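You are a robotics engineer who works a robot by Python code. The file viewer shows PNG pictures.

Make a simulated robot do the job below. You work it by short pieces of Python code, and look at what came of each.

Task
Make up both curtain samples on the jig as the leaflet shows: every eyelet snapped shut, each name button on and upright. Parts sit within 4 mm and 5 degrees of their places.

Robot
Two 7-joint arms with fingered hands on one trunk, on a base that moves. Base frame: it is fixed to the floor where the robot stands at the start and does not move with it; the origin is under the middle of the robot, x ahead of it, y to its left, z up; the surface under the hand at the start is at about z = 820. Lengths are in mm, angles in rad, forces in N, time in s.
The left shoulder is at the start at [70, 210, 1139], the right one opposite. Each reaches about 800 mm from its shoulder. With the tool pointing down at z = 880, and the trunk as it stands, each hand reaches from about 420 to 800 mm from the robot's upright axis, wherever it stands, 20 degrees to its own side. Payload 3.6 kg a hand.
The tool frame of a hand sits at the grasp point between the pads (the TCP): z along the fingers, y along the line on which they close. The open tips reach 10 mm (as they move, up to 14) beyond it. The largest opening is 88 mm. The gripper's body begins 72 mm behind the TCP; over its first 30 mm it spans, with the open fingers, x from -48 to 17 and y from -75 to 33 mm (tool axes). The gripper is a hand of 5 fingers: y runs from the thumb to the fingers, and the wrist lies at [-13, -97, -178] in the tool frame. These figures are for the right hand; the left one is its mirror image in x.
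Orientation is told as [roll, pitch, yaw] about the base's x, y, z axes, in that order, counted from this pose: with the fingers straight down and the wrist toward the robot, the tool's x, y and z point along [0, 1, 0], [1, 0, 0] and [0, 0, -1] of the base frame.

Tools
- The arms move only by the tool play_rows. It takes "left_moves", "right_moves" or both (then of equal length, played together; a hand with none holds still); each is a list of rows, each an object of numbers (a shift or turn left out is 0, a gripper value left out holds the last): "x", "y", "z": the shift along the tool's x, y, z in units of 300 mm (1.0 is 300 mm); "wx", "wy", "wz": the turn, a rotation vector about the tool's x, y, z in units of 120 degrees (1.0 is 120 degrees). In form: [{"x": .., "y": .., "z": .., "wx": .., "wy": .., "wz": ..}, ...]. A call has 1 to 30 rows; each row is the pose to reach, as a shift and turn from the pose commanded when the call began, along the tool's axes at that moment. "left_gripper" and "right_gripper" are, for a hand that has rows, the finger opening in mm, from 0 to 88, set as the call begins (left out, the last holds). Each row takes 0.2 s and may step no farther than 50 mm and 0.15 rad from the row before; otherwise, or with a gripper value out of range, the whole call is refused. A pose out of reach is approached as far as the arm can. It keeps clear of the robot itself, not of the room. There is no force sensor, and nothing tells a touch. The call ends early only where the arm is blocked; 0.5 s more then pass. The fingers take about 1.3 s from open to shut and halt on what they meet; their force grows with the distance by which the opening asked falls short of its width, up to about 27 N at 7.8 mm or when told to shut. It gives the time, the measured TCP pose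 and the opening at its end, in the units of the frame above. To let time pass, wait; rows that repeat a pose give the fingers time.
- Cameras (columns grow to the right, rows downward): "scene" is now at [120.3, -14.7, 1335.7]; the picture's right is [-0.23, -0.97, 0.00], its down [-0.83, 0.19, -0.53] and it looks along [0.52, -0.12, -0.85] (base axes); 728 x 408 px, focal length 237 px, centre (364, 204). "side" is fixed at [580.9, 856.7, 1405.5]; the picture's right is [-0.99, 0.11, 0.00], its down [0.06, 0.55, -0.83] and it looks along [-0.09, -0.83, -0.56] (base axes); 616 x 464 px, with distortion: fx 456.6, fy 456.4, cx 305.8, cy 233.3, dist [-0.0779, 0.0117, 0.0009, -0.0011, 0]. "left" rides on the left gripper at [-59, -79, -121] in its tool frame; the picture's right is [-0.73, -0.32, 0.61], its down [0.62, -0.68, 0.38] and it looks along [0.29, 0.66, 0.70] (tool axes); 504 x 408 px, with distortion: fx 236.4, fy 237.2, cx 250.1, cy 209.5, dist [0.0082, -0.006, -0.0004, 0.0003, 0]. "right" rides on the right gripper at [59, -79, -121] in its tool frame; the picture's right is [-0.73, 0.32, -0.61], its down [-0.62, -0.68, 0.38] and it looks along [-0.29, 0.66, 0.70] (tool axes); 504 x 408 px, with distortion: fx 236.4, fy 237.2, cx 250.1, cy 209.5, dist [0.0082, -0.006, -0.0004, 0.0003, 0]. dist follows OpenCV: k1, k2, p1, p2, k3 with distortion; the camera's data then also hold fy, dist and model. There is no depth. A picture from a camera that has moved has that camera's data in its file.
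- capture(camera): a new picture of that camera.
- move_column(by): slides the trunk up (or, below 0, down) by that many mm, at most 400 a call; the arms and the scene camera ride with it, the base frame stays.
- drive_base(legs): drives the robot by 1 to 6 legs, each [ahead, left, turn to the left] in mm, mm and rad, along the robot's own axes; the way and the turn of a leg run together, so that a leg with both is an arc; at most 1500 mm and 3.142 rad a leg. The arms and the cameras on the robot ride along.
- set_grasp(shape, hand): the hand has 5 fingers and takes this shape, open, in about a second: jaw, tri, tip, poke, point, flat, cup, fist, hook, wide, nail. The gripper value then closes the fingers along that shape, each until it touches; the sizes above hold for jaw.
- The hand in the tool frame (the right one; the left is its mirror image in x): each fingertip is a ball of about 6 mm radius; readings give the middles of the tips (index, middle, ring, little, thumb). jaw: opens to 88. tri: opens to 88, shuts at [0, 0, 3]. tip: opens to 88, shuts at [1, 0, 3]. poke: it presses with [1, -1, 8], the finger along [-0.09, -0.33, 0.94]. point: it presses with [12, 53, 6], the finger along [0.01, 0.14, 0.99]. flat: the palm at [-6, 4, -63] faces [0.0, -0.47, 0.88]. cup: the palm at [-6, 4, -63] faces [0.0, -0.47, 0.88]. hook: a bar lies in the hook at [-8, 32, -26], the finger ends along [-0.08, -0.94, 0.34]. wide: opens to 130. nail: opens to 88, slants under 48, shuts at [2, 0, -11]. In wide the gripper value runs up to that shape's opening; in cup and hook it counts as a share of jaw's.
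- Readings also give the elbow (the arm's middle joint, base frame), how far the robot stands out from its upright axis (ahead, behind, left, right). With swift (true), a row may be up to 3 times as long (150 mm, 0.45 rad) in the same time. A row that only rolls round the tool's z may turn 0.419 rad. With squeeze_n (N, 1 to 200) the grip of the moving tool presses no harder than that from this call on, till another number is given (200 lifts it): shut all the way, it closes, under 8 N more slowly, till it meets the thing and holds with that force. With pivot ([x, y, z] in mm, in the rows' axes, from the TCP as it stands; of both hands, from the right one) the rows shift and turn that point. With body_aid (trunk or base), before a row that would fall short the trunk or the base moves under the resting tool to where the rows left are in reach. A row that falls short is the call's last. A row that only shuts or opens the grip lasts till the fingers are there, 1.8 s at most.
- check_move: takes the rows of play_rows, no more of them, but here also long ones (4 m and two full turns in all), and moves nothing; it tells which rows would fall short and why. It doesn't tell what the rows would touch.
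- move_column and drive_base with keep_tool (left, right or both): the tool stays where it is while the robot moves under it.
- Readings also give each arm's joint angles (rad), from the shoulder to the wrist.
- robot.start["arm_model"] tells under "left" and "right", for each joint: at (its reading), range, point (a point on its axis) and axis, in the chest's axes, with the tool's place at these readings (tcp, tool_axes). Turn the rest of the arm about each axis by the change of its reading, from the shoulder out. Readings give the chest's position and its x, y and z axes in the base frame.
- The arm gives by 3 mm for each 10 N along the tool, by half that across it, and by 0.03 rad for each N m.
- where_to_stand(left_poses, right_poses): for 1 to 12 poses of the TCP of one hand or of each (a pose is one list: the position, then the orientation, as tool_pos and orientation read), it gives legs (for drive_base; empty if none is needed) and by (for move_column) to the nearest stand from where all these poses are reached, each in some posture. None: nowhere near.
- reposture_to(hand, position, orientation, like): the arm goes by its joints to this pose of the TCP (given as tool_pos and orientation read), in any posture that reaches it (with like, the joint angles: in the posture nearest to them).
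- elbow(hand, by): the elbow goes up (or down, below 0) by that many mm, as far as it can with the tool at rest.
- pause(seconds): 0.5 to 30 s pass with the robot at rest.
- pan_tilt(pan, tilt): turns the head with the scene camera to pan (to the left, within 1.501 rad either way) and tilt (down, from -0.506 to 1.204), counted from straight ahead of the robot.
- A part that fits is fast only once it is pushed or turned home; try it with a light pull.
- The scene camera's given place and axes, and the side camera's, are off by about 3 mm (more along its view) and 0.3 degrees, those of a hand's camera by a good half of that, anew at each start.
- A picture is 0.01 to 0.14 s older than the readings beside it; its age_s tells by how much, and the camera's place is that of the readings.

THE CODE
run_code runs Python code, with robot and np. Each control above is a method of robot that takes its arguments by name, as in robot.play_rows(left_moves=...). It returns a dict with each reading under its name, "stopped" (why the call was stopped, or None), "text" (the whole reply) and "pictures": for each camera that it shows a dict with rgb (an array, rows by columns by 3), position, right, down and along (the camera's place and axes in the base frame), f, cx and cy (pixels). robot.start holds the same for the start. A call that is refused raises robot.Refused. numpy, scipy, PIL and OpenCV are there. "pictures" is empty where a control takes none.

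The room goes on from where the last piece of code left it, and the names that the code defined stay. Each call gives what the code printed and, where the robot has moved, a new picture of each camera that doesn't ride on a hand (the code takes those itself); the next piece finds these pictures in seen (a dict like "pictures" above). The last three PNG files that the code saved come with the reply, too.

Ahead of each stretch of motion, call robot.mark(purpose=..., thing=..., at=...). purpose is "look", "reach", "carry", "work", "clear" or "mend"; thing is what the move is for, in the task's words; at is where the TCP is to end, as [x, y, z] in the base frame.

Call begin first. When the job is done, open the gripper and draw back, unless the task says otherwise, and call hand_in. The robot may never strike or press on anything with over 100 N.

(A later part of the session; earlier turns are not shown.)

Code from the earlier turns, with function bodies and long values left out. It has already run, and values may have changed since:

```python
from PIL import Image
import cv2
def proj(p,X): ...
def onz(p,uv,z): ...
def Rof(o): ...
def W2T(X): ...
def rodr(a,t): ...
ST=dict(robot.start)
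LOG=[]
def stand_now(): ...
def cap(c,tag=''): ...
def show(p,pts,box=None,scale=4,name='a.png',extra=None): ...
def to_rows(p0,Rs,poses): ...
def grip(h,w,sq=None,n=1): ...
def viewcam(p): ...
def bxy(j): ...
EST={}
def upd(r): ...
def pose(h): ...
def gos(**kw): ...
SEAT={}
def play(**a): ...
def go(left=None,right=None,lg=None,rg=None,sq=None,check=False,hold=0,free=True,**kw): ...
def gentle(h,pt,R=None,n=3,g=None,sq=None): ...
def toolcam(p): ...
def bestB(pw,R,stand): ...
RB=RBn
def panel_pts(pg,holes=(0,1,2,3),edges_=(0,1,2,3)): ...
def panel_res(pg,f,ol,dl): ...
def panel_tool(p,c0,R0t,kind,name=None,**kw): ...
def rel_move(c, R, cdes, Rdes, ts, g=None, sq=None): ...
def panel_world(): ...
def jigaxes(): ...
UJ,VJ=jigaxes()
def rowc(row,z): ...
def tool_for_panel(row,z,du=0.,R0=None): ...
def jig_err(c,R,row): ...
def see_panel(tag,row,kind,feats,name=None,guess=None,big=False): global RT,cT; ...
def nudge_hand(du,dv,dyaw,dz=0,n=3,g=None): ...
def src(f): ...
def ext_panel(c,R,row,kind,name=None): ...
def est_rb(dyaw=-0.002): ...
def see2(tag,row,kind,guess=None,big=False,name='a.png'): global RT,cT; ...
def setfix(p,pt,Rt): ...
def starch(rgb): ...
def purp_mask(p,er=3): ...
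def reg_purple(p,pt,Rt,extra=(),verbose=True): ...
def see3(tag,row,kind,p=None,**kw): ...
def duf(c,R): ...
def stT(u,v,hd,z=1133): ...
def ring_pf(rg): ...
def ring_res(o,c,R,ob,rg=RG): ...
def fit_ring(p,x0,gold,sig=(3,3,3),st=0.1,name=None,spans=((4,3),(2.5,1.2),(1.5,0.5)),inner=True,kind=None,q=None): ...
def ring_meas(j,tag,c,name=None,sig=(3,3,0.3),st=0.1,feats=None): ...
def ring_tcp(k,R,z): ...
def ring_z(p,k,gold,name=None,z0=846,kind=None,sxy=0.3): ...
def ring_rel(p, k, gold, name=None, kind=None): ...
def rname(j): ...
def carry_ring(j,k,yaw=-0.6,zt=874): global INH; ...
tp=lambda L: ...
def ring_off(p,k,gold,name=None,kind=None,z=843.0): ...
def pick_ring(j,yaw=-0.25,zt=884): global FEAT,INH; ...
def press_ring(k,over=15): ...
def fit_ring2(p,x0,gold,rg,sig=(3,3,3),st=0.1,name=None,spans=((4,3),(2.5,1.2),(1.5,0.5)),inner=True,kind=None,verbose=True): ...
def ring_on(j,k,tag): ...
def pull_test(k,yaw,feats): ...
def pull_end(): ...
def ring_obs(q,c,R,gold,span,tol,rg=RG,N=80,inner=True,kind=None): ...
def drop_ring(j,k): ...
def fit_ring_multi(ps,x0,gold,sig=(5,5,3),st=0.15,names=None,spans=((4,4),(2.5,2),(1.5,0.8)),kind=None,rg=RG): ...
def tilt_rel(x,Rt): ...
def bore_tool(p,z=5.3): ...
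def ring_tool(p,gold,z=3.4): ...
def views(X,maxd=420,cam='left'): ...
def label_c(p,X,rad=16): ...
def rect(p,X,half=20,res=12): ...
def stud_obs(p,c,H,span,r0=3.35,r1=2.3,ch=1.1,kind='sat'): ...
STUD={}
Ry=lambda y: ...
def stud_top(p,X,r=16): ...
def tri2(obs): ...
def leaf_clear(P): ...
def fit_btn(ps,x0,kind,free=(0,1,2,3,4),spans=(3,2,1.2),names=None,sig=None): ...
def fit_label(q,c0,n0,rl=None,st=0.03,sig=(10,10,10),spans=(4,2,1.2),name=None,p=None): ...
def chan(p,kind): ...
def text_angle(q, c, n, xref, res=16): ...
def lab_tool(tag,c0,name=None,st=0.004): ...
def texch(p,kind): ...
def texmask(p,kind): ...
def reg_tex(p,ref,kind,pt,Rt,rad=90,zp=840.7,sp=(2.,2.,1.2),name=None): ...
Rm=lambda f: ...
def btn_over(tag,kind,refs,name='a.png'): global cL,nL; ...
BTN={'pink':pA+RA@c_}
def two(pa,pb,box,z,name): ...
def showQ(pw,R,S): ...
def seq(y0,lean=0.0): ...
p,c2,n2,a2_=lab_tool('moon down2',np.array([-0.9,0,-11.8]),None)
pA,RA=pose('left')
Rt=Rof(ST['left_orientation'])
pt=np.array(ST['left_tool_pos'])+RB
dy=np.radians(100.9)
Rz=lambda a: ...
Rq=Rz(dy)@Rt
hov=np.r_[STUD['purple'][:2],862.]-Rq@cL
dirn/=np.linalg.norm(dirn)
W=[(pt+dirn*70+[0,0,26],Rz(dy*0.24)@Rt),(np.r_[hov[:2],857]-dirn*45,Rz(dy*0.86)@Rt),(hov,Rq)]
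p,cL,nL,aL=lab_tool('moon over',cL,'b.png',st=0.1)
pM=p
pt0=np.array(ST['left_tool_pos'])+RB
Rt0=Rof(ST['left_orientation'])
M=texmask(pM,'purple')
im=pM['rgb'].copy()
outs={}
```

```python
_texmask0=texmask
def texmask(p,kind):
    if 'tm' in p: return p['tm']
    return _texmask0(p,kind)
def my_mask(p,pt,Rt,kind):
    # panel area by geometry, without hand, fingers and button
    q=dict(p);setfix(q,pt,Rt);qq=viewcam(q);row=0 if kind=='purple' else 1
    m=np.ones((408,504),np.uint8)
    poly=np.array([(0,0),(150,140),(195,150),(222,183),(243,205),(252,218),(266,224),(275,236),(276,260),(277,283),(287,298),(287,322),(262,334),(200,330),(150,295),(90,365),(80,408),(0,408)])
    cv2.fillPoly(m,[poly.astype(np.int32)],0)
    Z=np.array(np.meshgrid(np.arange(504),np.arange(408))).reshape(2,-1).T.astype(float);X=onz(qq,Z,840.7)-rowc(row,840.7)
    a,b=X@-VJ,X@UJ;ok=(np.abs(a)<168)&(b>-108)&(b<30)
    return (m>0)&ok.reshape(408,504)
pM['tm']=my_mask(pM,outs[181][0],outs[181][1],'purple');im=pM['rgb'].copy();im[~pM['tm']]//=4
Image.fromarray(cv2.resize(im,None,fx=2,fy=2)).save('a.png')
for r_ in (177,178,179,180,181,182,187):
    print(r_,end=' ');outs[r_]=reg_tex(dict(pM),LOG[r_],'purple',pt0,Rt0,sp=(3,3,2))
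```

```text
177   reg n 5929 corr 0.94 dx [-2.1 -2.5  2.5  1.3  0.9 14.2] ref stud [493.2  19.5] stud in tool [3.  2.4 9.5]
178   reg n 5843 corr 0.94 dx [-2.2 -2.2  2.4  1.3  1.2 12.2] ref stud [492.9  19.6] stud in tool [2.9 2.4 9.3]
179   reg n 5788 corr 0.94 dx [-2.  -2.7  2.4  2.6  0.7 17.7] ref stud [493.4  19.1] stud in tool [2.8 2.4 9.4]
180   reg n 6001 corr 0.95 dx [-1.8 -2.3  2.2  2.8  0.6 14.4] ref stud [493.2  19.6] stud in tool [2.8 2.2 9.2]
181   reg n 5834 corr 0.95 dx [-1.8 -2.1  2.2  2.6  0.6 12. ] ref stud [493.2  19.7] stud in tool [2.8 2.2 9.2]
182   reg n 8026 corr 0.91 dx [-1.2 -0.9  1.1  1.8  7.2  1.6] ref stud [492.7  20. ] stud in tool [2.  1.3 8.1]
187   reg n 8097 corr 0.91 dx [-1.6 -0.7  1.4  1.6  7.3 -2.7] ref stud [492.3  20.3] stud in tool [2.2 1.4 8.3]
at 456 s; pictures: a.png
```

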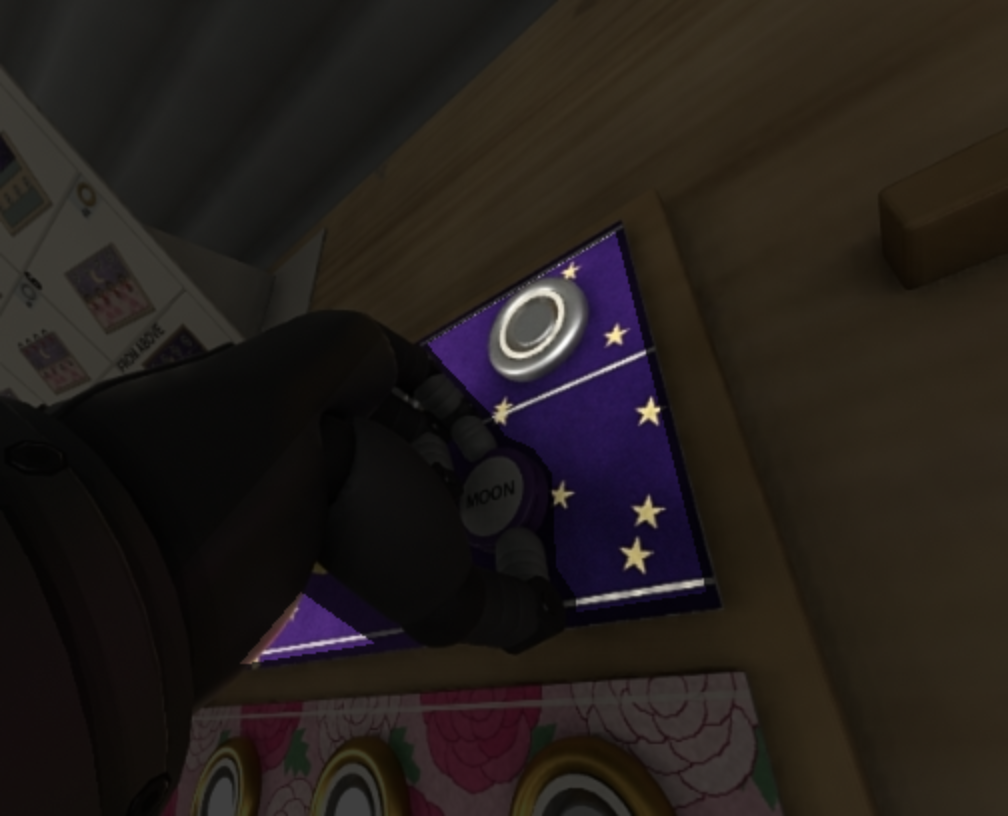

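```python
def purple_over(tag,refs=(181,178,187)):
    global cL,nL
    p,cL,nL,aL=lab_tool(tag,cL,None,st=0.1);pt0=np.array(ST['left_tool_pos'])+RB;Rt0=Rof(ST['left_orientation'])
    p['tm']=my_mask(p,pt0+[-1.5,-1.2,0.5],Rt0,'purple');os_=[]
    for r_ in refs: os_.append(reg_tex(dict(p),LOG[r_],'purple',pt0,Rt0,sp=(3,3,2))[3])
    camp=np.array(toolcam(p)['position']);zs=(Rt0.T@[0,0,843.6-pt0[2]-0.3])[2]
    oz=np.array([camp+(o-camp)*(zs-camp[2])/(o[2]-camp[2]) for o in os_]);print('  stud in tool at the read height',np.round(oz,2).tolist())
    bot=cL-nL*9;e=Rt0@(bot-oz.mean(0));print('  foot - stud top (u,v,z)',np.round([e@UJ,e@VJ,e[2]],2))
    show(p,None,None,2,'a.png');return p,pt0,Rt0,e
EST['left']=(pt0,Rt0);tg=pt0+Rt0@np.array([1.8,0.9,7.3])
print(go(left=[(tg,Rt0),(tg-[0,0,7],Rt0)],check=True)['text'][:200])
robot.mark(purpose='carry',thing='purple name button',at=[float(v) for v in tg-[0,0,6]])
gentle('left',tg,n=2)
p,pt,Rt,e=purple_over('moon over2')
```

```text
every row is in reach
left fingertips at the last pose, as now bent (base frame): [[490.0, -151.0, 846.0], [468.0, -143.0, 878.0], [466.0, -130.0, 885.0], [465.0, -121.0, 890.0], [450.0, -152.0, 847.0
  [274 moon over2] label in tool [  0.3   0.1 -11.9] n 67 tilt [ 1.3 -0. ] text -3.0 -1.0 w 28.2 z read 841.6 tips [[-1.5, 19.1, -10.2], [-1.1, -20.8, -12.1]]
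  reg n 5720 corr 0.95 dx [-1.7 -1.9  1.5  2.8  3.6 14.6] ref stud [493.2  19.7] stud in tool [1.2 1.1 1.4]
  reg n 5727 corr 0.94 dx [-2.1 -2.   1.7  2.5  4.1 14.7] ref stud [492.9  19.6] stud in tool [1.3 1.2 1.7]
  reg n 7943 corr 0.90 dx [-1.3 -0.5  0.4 -0.   6.1 -2.7] ref stud [492.3  20.3] stud in tool [0.7 0.  0.4]
  stud in tool at the read height [[0.67, 0.3, 0.29], [0.62, 0.25, 0.29], [0.6, -0.05, 0.29]]
  foot - stud top (u,v,z) [-0.1 -0.4  3.2]
at 457 s; pictures: scene, side, a.png
```

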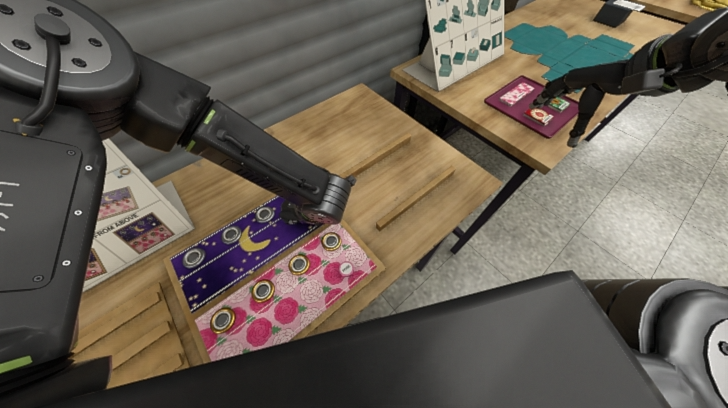

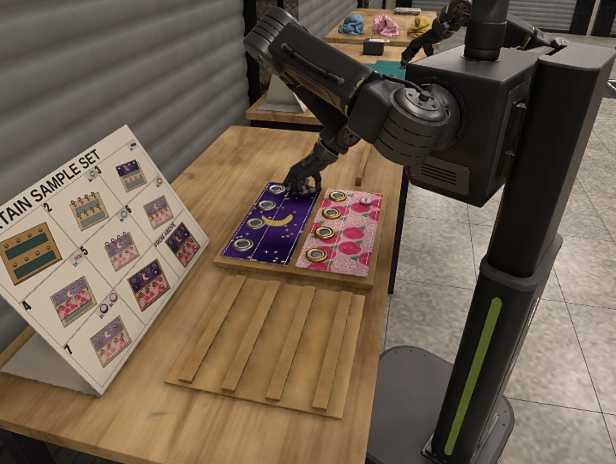

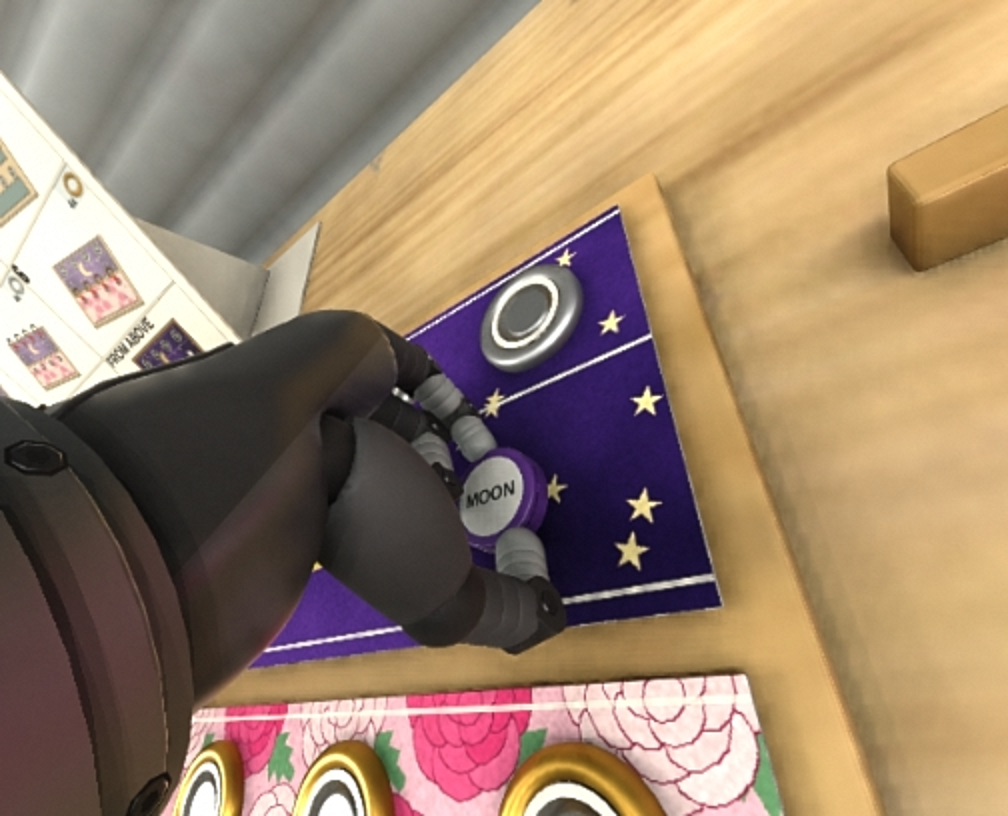

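```python
EST['left']=(pt,Rt);tg=pt+VJ*0.4+UJ*0.1+[0,0,-6.4];Rn=rodr([0,0,1],0.008)@Rt
play(left_moves=to_rows(pt,Rt,[(pt+VJ*0.4+[0,0,-2.0],Rn),(pt+VJ*0.4+[0,0,-4.6],Rn),(tg,Rn)]))
p,pt,Rt,e=purple_over('moon seated')
print(pt)
```

```text
[275 moon seated] label in tool [  0.3   0.1 -12. ] n 62 tilt [ 1.1 -0. ] text -2.6 -0.6 w 28.2 z read 835.9 tips [[-1.5, 19.1, -10.2], [-1.1, -20.8, -12.1]]
  reg n 5650 corr 0.93 dx [-2.  -3.1  2.  17.1  2.8 18.6] ref stud [493.2  19.7] stud in tool [ 0.9  0.7 -3.7]
  reg n 5656 corr 0.92 dx [-2.3 -3.2  2.1 15.6  2.9 18.3] ref stud [492.9  19.6] stud in tool [ 1.   0.8 -3.6]
  reg n 7980 corr 0.88 dx [-1.4 -1.7  0.4  2.   7.7 -2.4] ref stud [492.3  20.3] stud in tool [ 0.4 -0.6 -5.3]
  stud in tool at the read height [[0.08, -0.5, -5.41], [0.05, -0.51, -5.41], [0.33, -0.64, -5.41]]
  foot - stud top (u,v,z) [ 0.4  0.3 -2.5]
[ 471.4 -148.3  837.9]
at 458 s; pictures: scene, side, a.png
```

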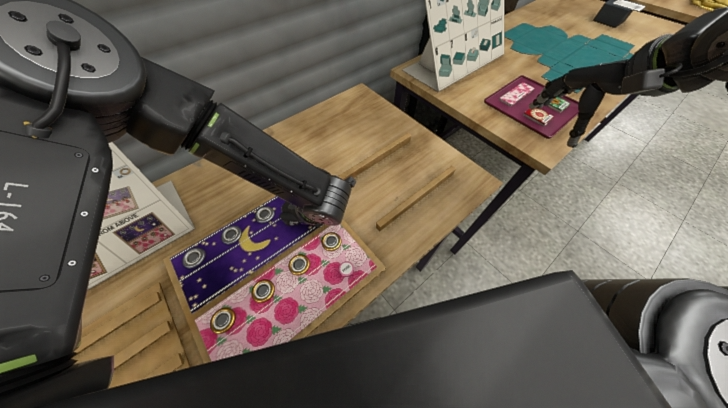

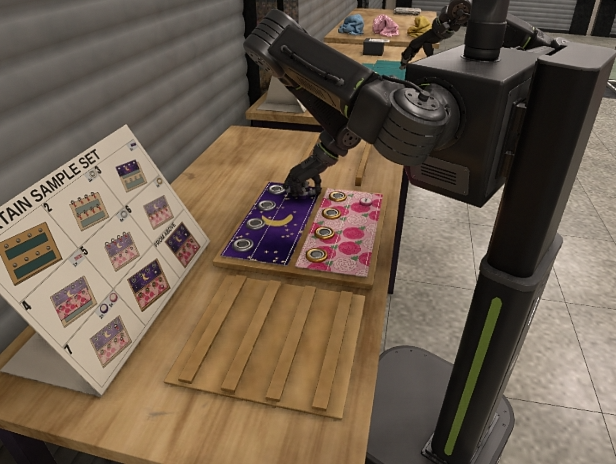

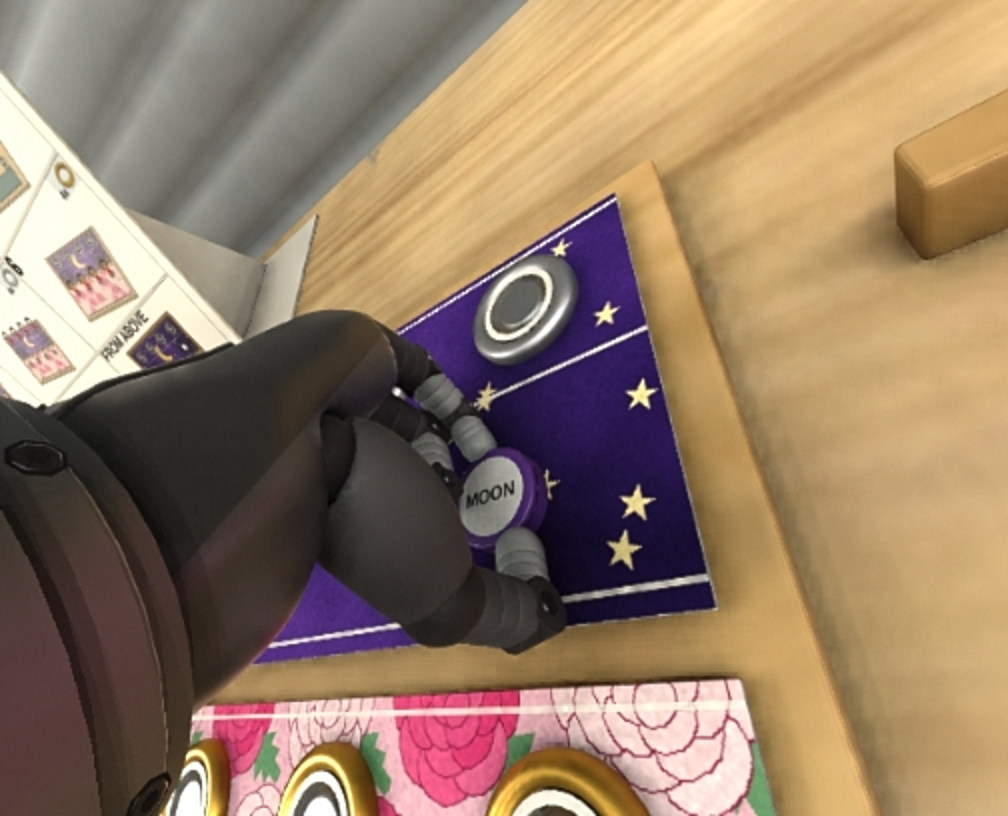

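```python
robot.mark(purpose='clear',thing='purple name button',at=[float(v) for v in pt+[0,0,34]])
grip('left',42,n=2)
p,c_,n_,a_=lab_tool('moon rel',cL,None,st=0.1)
Rt=Rof(ST['left_orientation']);pt=np.array(ST['left_tool_pos'])+RB;EST['left']=(pt,Rt)
BTN['purple']=pt+Rt@c_;print(W2T(BTN['purple']))
S=stand_now();print([(y,bestB(np.r_[BTN['purple'][:2],850],Ry(y),S)) for y in (0.36,0.1,-0.1,-0.3,-0.5)])
```

```text
[276 moon rel] label in tool [  0.1  -0.5 -11.9] n 73 tilt [-0.2 -0.1] text -2.2 -0.5 w 41.0 z read 835.9 tips [[-1.7, 26.1, -11.2], [-1.1, -25.8, -11.0]]
[493.4  22.2 849.8]
[(0.36, 0.14), (0.1, 0.17), (-0.1, 0.15), (-0.3, 0.17), (-0.5, 0.21)]
at 460 s; pictures: scene, side
```

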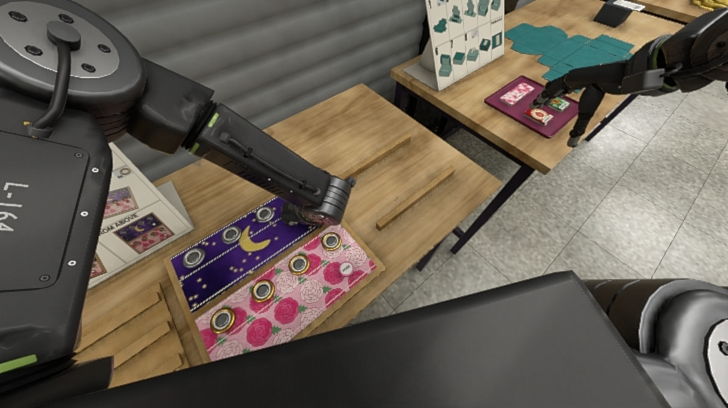

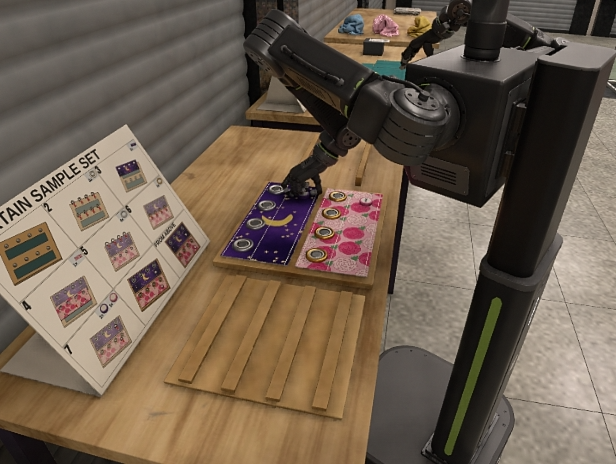

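```python
tipg=np.array([-3.3,-2.6,1.9])
tg=np.r_[BTN['purple'][:2],0]-np.r_[(Rt@tipg)[:2],0]+[0,0,872]
robot.mark(purpose='reach',thing='purple name button',at=[float(v) for v in tg-[0,0,14]])
gos(left=[(pt+[0,0,16],Rt),(tg,Rt)],vmax=20)
upd(robot.set_grasp(shape='poke',hand='left'))
Rt=Rof(ST['left_orientation']);pt=np.array(ST['left_tool_pos'])+RB
p,c1,n1,a1=lab_tool('moon poke',Rt.T@(BTN['purple']-pt),None,st=0.02);print(Rt.T@(BTN['purple']-pt))
d=Rt@(c1-tipg);print(d@UJ,d@VJ,d[2]);EST['left']=(pt,Rt);tg=pt+[d[0],d[1],d[2]+6+4]
gentle('left',tg,n=2)
tip=np.array(ST['left_fingertips'][0]);pt1=np.array(ST['left_tool_pos'])+RB
c2=Rt.T@(pt+Rt@c1-pt1);d=Rt@(c2-tip);print(tip,'label - tip',d@UJ,d@VJ,d[2])
p=cap('left','moon poke2');show(p,None,None,2,'a.png')
```

```text
[277 moon poke] label in tool [-3.4 -3.5 23. ] n 77 tilt [-0.3 -0.4] text -1.5 -0.2 w 0.0 z read 871.0 tips [[-2.6, 3.3, 3.7], [-9.5, 0.5, -32.7]]
[-3.  -3.5 23.1]
-0.7300806688793202 -0.3675804619504343 -21.143675109802516
[-2.7  0.   3.3] label - tip -2.2911035296783164 -1.311786596210832 -9.249478605033413
at 464 s; pictures: scene, side, a.png
```

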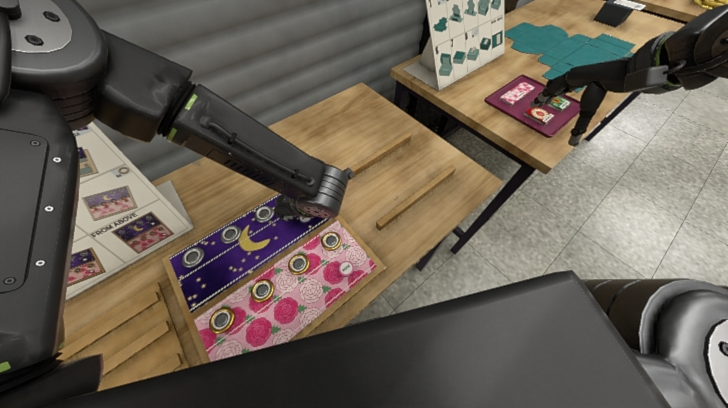

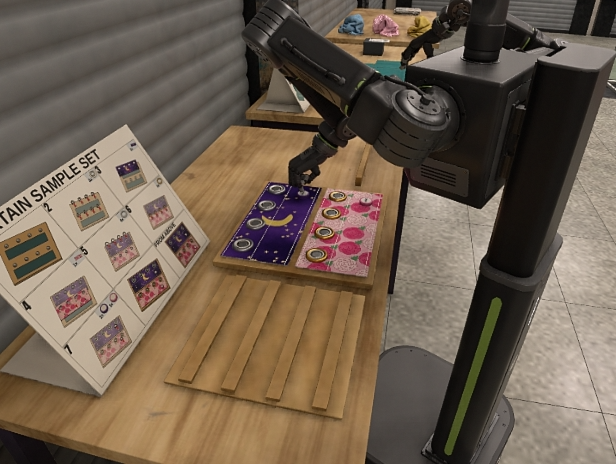

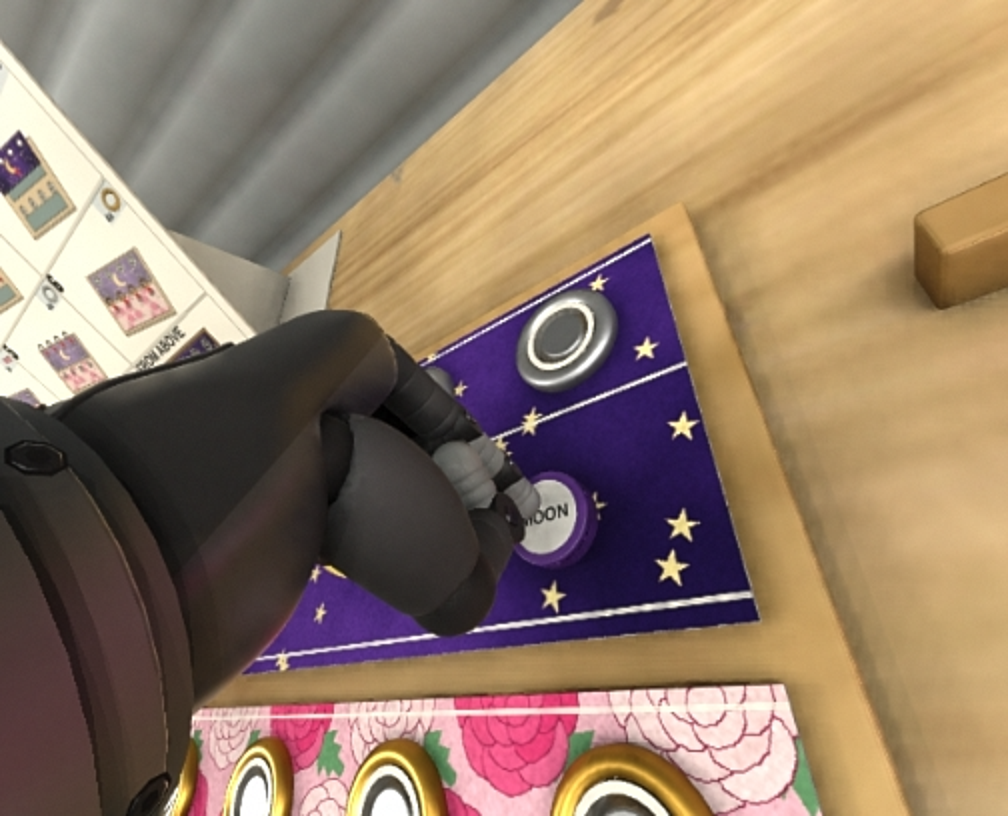

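```python
tc=pt1+[0.3*d[0],0.3*d[1],0];tc[2]=858.2
rows=to_rows(pt1,Rt,[(tc+[0,0,1.5],Rt),(tc+[0,0,-2.5],Rt),(tc+[0,0,-7],Rt),(tc+[0,0,-11.5],Rt),(tc+[0,0,-15],Rt)])
t=robot.check_move(left_moves=rows)['text'];print(t[:60]);assert t.startswith('every')
robot.mark(purpose='work',thing='purple name button',at=[float(v) for v in tc+[0,0,-2]])
play(left_moves=rows)
print(tc,np.array(ST['left_tool_pos'])+RB,ST['left_fingertips'][0],ST['left_orientation'],ST['left_joint angles'])
p=cap('left','moonpress');show(p,None,None,2,'a.png')
```

```text
every row is in reach
left fingertips at the last pose, as n
[ 472.9 -145.6  858.2] [ 474.2 -144.4  858.1] [-2.4, -2.7, 1.1] [-0.011, -0.014, 0.027] [1.967, 0.021, -2.34, 2.049, 1.346, -1.342, 2.831]
at 465 s; pictures: scene, side, a.png
```

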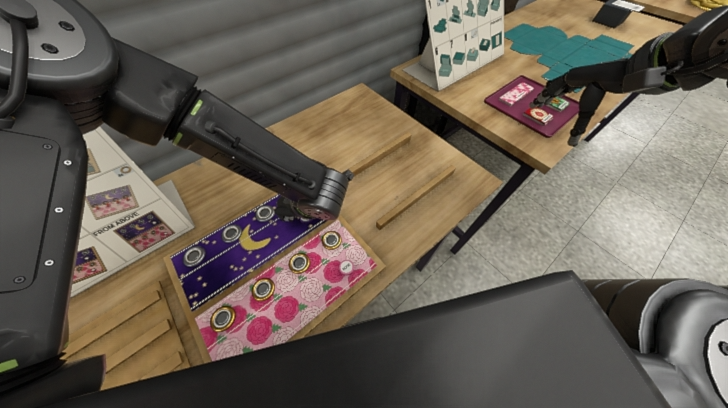

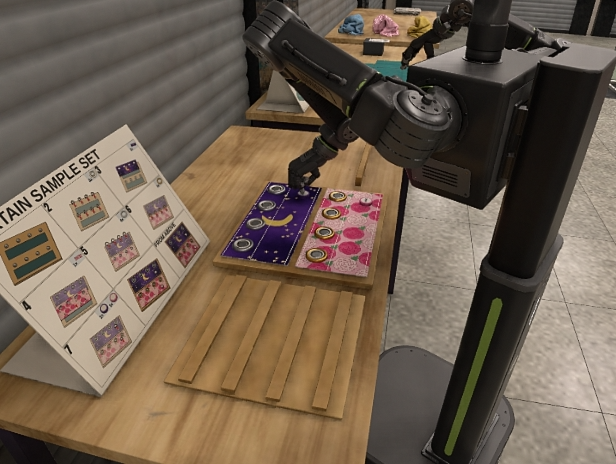

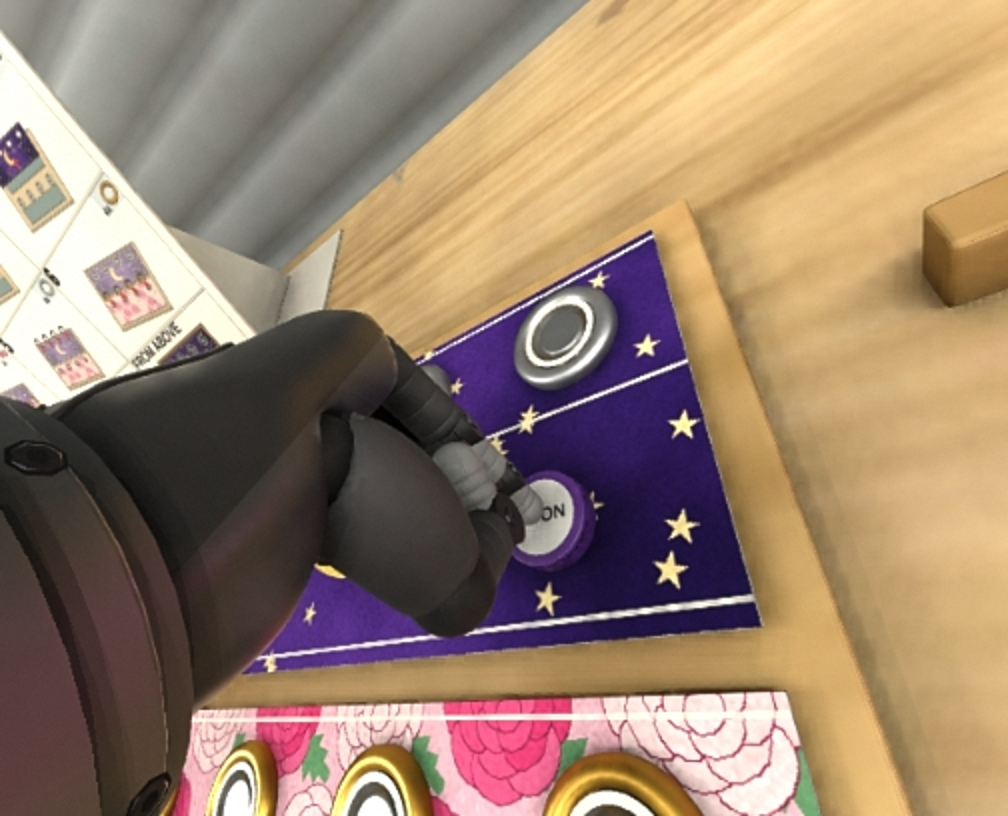

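```python
Lw=pt1+Rt@c2
tg=np.r_[Lw[:2],0]-np.r_[(Rt@[-0.9,0,-11.5])[:2],0]+[0,0,874]
robot.mark(purpose='clear',thing='purple name button',at=[float(v) for v in tg])
EST['left']=(tc+[0,0,-15],Rt)
gos(left=[(tc+[0,0,4],Rt),(tg,Rt)],vmax=20)
upd(robot.set_grasp(shape='nail',hand='left'))
Rt=Rof(ST['left_orientation']);pt=np.array(ST['left_tool_pos'])+RB
p,c1,n1,a1=lab_tool('moonafter',Rt.T@(Lw-pt),'b.png',st=0.02);show(p,None,None,2,'a.png');print(W2T(pt+Rt@c1))
print([(i,q['tag']) for i,q in enumerate(LOG) if i>165])
```

```text
[280 moonafter] label in tool [-1.5 -0.7 25.2] n 90 tilt [-0.2  0. ] text -0.6 -0.1 w 78.9 z read 873.7 tips [[-0.9, 45.5, 2.9], [-0.3, -47.8, 2.1]]
[493.5  21.9 850.5]
[(166, 'r6 shut'), (167, 'r6 over 2'), (168, 'r6 on 2'), (169, 'r6 free'), (170, 'r6 tilt'), (171, 'r6 nudged'), (172, 'prepress 2'), (173, 'press 2'), (174, 'r3 down'), (175, 'r3 shut'), (176, 'r3 over 3'), (177, 'r3 on 3'), (178, 'r3 on again'), (179, 'r3 free'), (180, 'prepress 3'), (181, 'press 3'), (182, 'pull 1 high'), (183, 'pull 1 down'), (184, 'pull 1 shut'), (185, 'pull 1 up'), (186, 'pull'), (187, 'purple after pull'), (188, 'r4 down'), (189, 'r4 shut'), (190, 'r4 over 4'), (191, 'r4 on 4'), (192, 'r4 free'), (193, 'prepress 4'), (194, 'press 4'), (195, 'r1 down'), (196, 'r1 shut'), (197, 'r1 over 5'), (198, 'r1 on 5'), (199, 'r1 on again'), (200, 'r1 free'), (201, 'prepress 5'), (202, 'press 5'), (203, 'r2 down'), (204, 'r2 shut'), (205, 'r2 over 6'), (206, 'r2 on 6'), (207, 'r2 free'), (208, 'prepress 6'), (209, 'press 6'), (210, 'r7 down'), (211, 'r7 down2'), (212, 'r7 shut'), (213, 'r7 over 7'), (214, 'r7 on 7'), (215, 'r7 on again'), (216, 'r7 fallen'), (217, 'r7 fallen'), (218, 'r7 fallen hover'), (219, 'r7 fallen down'), (220, 'r7 fallen down2'), (221, 'r7 nail shut'),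 (222, 'r7 nail lift'), (223, 'r7 over 7'), (224, 'r7 fallen2'), (225, 'r7 fallen2'), (226, 'r7 fallen2 hover'), (227, 'r7 f2 down'), (228, 'r7 f2 shut'), (229, 'r7 f2 lift'), (230, 'r7 over 7'), (231, 'r7 on 7'), (232, 'r7 on again'), (233, 'r7 on 3'), (234, 'r7 on 4'), (235, 'r7 free'), (236, 'prepress 7'), (237, 'press 7'), (238, 'pull 6 high'), (239, 'pull 6 down'), (240, 'pull 6 shut'), (241, 'pull 6 up'), (242, 'pull'), (243, 'pink after pull'), (244, 'leaflet'), (245, 'leaflet'), (246, 'pink btn hover'), (247, 'pink btn low'), (248, 'pink btn down'), (249, 'pink btn shut'), (250, 'pink btn lift'), (251, 'pink btn over'), (252, 'pinkover2'), (253, 'pinkdown'), (254, 'pinkdown2'), (255, 'pinkrel'), (256, 'poke'), (257, 'poke2'), (258, 'pinkpress'), (259, 'pinkafter'), (260, 'pull0'), (261, 'pull1'), (262, 'pull2'), (263, 'pull3'), (264, 'legs'), (265, 'legs'), (266, 'after pink'), (267, 'after drive'), (268, 'moon hover'), (269, 'moon down'), (270, 'moon down2'), (271, 'moon grip'), (272, 'moon lift'), (273, 'moon over'), (274, 'moon over2'), (275, 'moon seated'), (276, 'moon rel'), (277, 'moon poke'), (278, 'moon poke2'), (279, 'moonpress'), (280, 'moonafter')]
at 467 s; pictures: scene, side, b.png, a.png
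```

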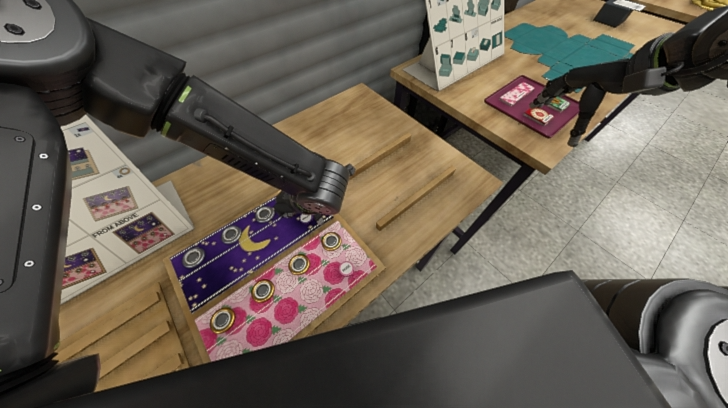

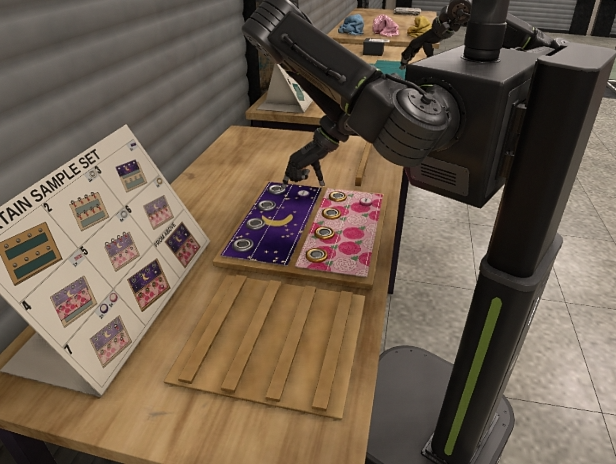

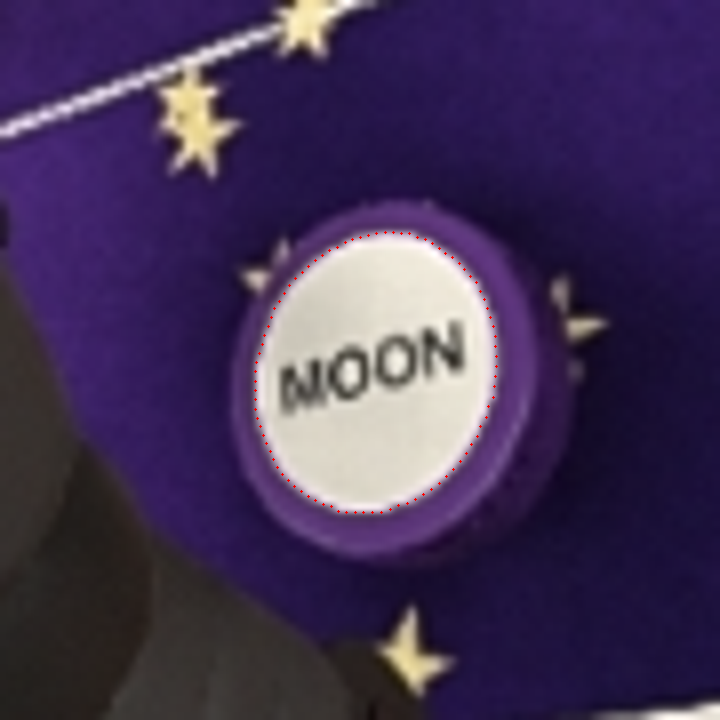

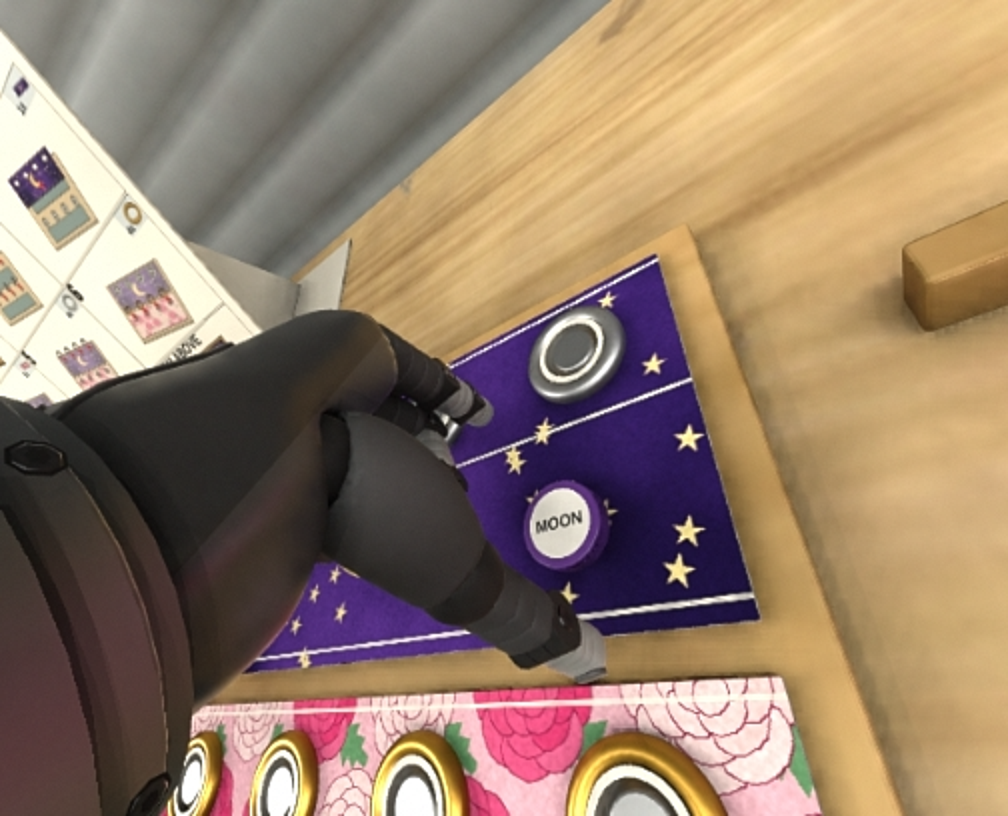

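```python
EST['left']=(pt,Rt);tg=pt+Rt@(c1-np.array([-0.9,0,-10.8]))
robot.mark(purpose='reach',thing='purple name button',at=[float(v) for v in tg])
gos(left=[(tg+[0,0,14],Rt),(tg,Rt)],lg=42,vmax=12)
p_a,ca,na,aa_=lab_tool('pull0',np.array([-0.9,0,-10.8]),None,st=0.02)
assert abs(ca[0]+0.9)<2 and abs(ca[1])<2 and ca[2]<-9
robot.mark(purpose='work',thing='purple name button',at=[float(v) for v in tg+[0,0,5.5]])
grip('left',22,sq=4)
p_b,cb,nb,ab=lab_tool('pull1',ca,None,st=0.02)
pp,RR=pose('left');gentle('left',pp+[0,0,5.5],n=2)
p_c,cc_,nc,ac=lab_tool('pull2',cb,None,st=0.1)
two(p_b,p_c,(190,100,430,370),3,'a.png')
```

```text
[281 pull0] label in tool [-0.9 -1.1 -9.6] n 87 tilt [-0.2 -0.3] text -2.3 -0.4 w 41.0 z read 837.3 tips [[-0.6, 25.6, -9.8], [-0.5, -27.4, -10.3]]
  [282 pull1] label in tool [-1.  -0.4 -9. ] n 72 tilt [-0.5 -0.1] text -2.6 -0.1 w 27.3 z read 837.6 tips [[-1.8, 18.4, -10.7], [-1.4, -20.7, -12.1]]
  [283 pull2] label in tool [-1.2  0.2 -7.4] n 74 tilt [1.4 0.7] text -0.0 -0.0 w 26.3 z read 844.6 tips [[-2.3, 19.5, -10.2], [-0.5, -20.9, -10.8]]
at 471 s; pictures: scene, side, a.png
```

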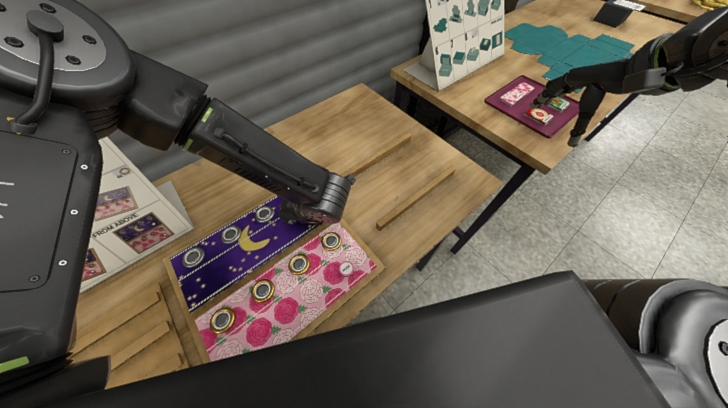

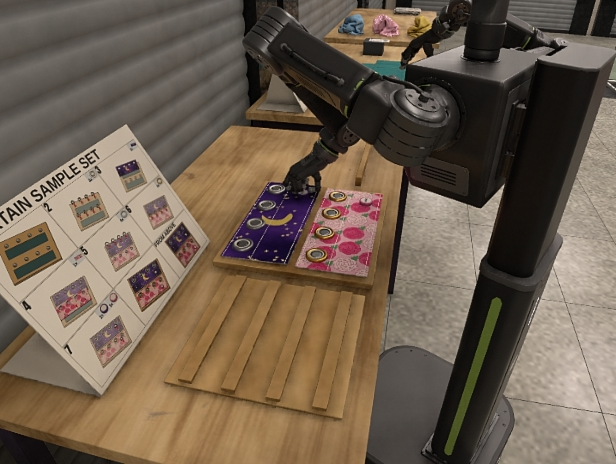

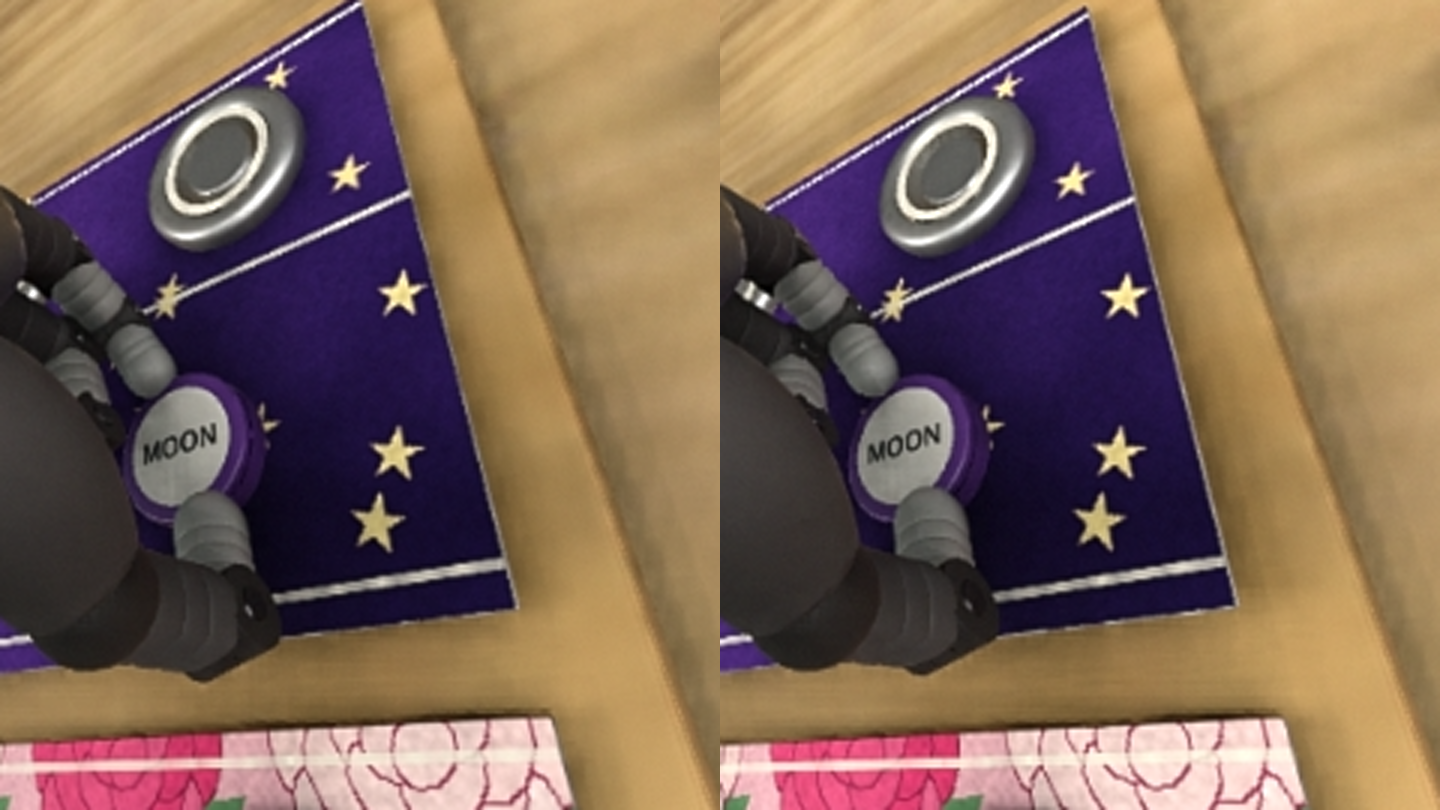

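```python
two(p_b,p_c,(230,120,302,192),10,'a.png')
def two_at(pa,pb,X,r,z,name):
    ims=[]
    for q in (pa,pb):
        m=proj(viewcam(q),X)[0];x0,y0=int(m[0])-r,int(m[1])-r
        a=np.pad(q['rgb'],((60,60),(60,60),(0,0)))[y0+60:y0+60+2*r,x0+60:x0+60+2*r];ims.append(cv2.resize(a,None,fx=z,fy=z,interpolation=cv2.INTER_CUBIC))
    Image.fromarray(np.hstack(ims)).save(name)
Image.fromarray(np.hstack([cv2.resize(LOG[i]['rgb'],None,fx=1.5,fy=1.5,interpolation=cv2.INTER_CUBIC) for i in (240,241)])).save('b.png')
```

```text
at 471 s; pictures: a.png, b.png
```

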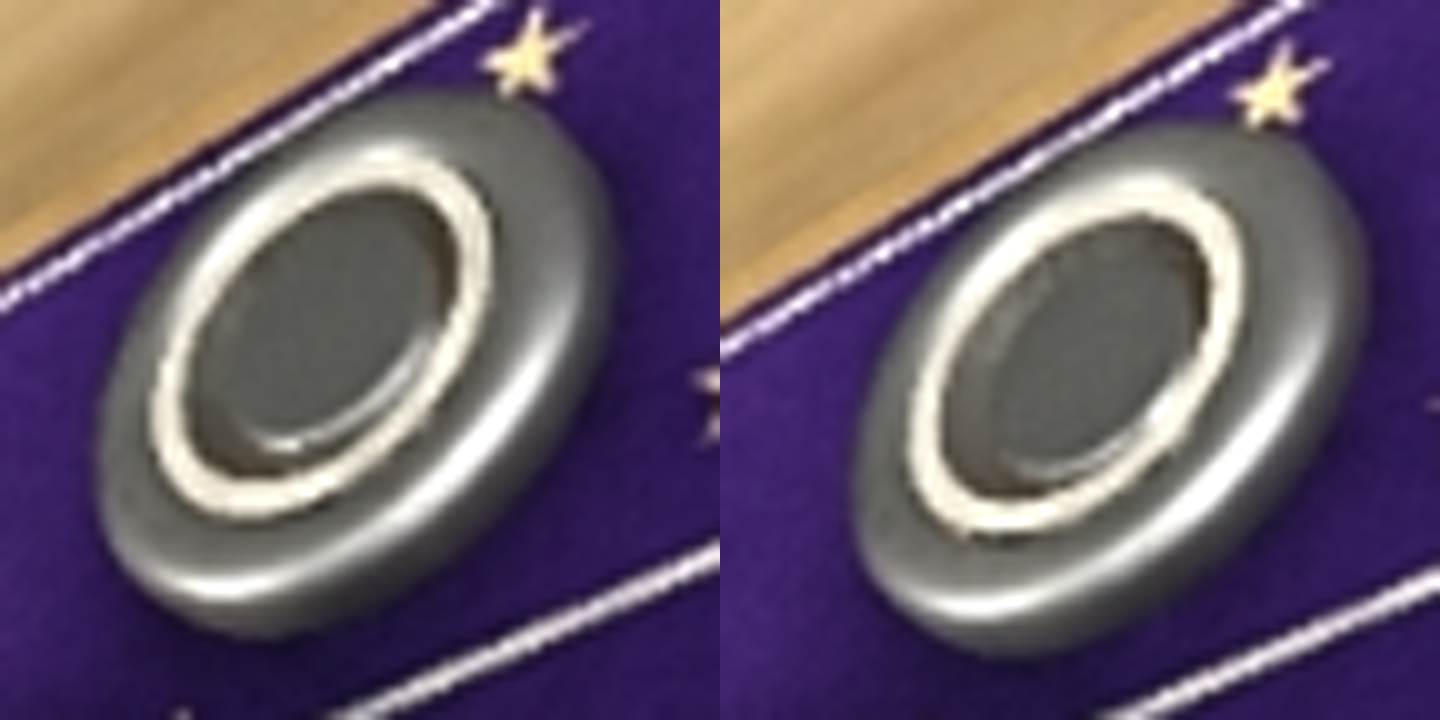

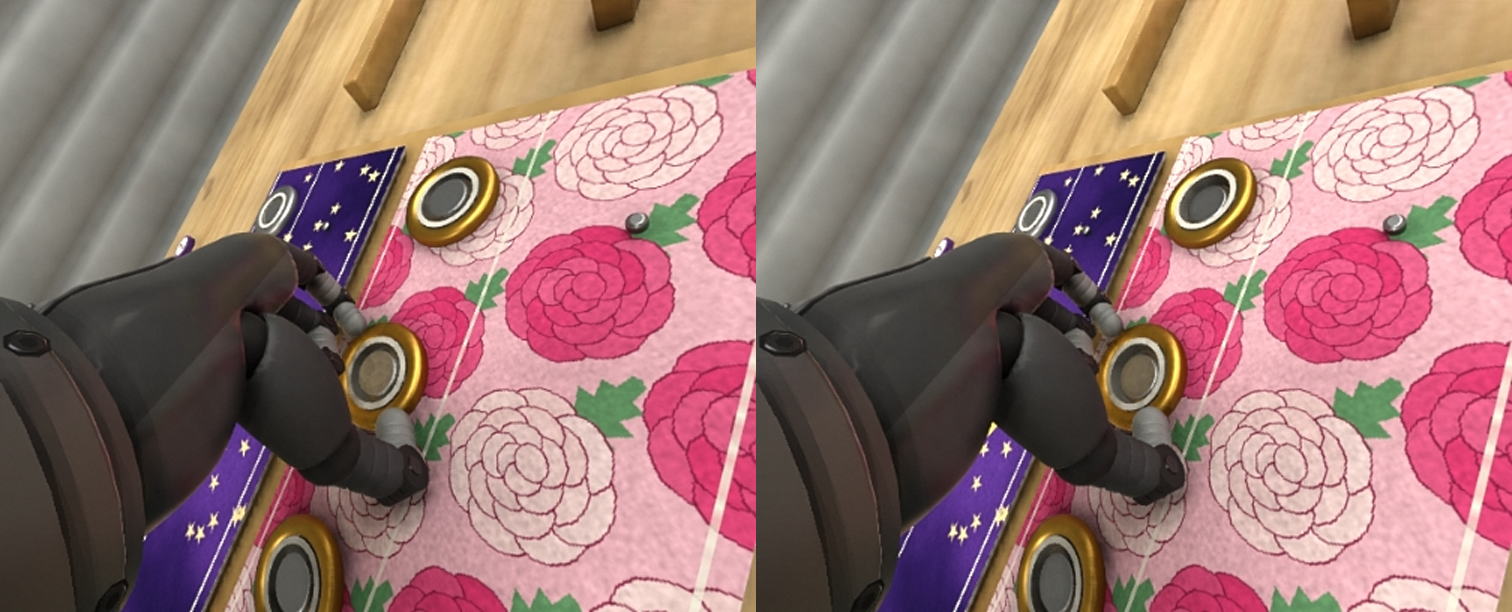

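```python
robot.mark(purpose='clear',thing='purple name button',at=[float(v) for v in pp])
p1_,R1_=pose('left');gentle('left',p1_-[0,0,4.8],n=2)
grip('left',44,n=2)
p_d,cd,nd,ad=lab_tool('pull3',cb,None,st=0.1)
def cr(i,box=(190,170,330,310),z=3.5): return cv2.resize(LOG[i]['rgb'][box[1]:box[3],box[0]:box[2]],None,fx=z,fy=z,interpolation=cv2.INTER_CUBIC)
Image.fromarray(np.vstack([np.hstack([cr(i) for i in row]) for row in ((192,193,194),(207,208,209))])).save('a.png')
for i in (193,194,201,202,208,209,236,237): print(i,LOG[i]['tag'],LOG[i]['st']['left_tool_pos'],LOG[i]['st']['left_fingertips'][0],LOG[i]['st']['left_grip_width'])
S=stand_now();X4=np.r_[bxy(SEAT[4]),834.];print(W2T(X4),[(y,bestB(X4,Ry(y),S)) for y in (0.4,0,-0.4,-0.8,-1.2,-1.6,-2.0,-2.4)])
```

```text
[284 pull3] label in tool [-1.4 -0.2 -8.7] n 88 tilt [-0.2  0.2] text -1.5 -0.2 w 42.9 z read 838.4 tips [[-0.3, 27.6, -9.2], [-0.8, -29.5, -10.7]]
193 prepress 4 [472.6, 106.3, 859.9] [-6.5, 18.6, 3.5] 27.8
194 press 4 [470.5, 105.3, 855.7] [-6.0, 19.4, 2.9] 27.4
201 prepress 5 [442.8, 25.6, 857.6] [-6.5, 19.5, 3.4] 25.7
202 press 5 [442.7, 24.8, 854.9] [-6.5, 19.5, 3.4] 30.1
208 prepress 6 [414.4, -54.1, 856.7] [-6.7, 19.1, 3.0] 25.9
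209 press 6 [413.7, -54.0, 855.1] [-6.7, 18.3, 3.3] 28.6
236 prepress 7 [384.3, -134.2, 857.3] [-6.6, 19.2, 3.8] 23.9
237 press 7 [384.0, -133.5, 855.4] [-7.6, 19.2, 3.4] 30.6
[406.4 261.5 834. ] [(0.4, -1), (0, -1), (-0.4, -1), (-0.8, -1), (-1.2, -1), (-1.6, -1), (-2.0, 0.04), (-2.4, -1)]
at 474 s; pictures: scene, side, a.png
```

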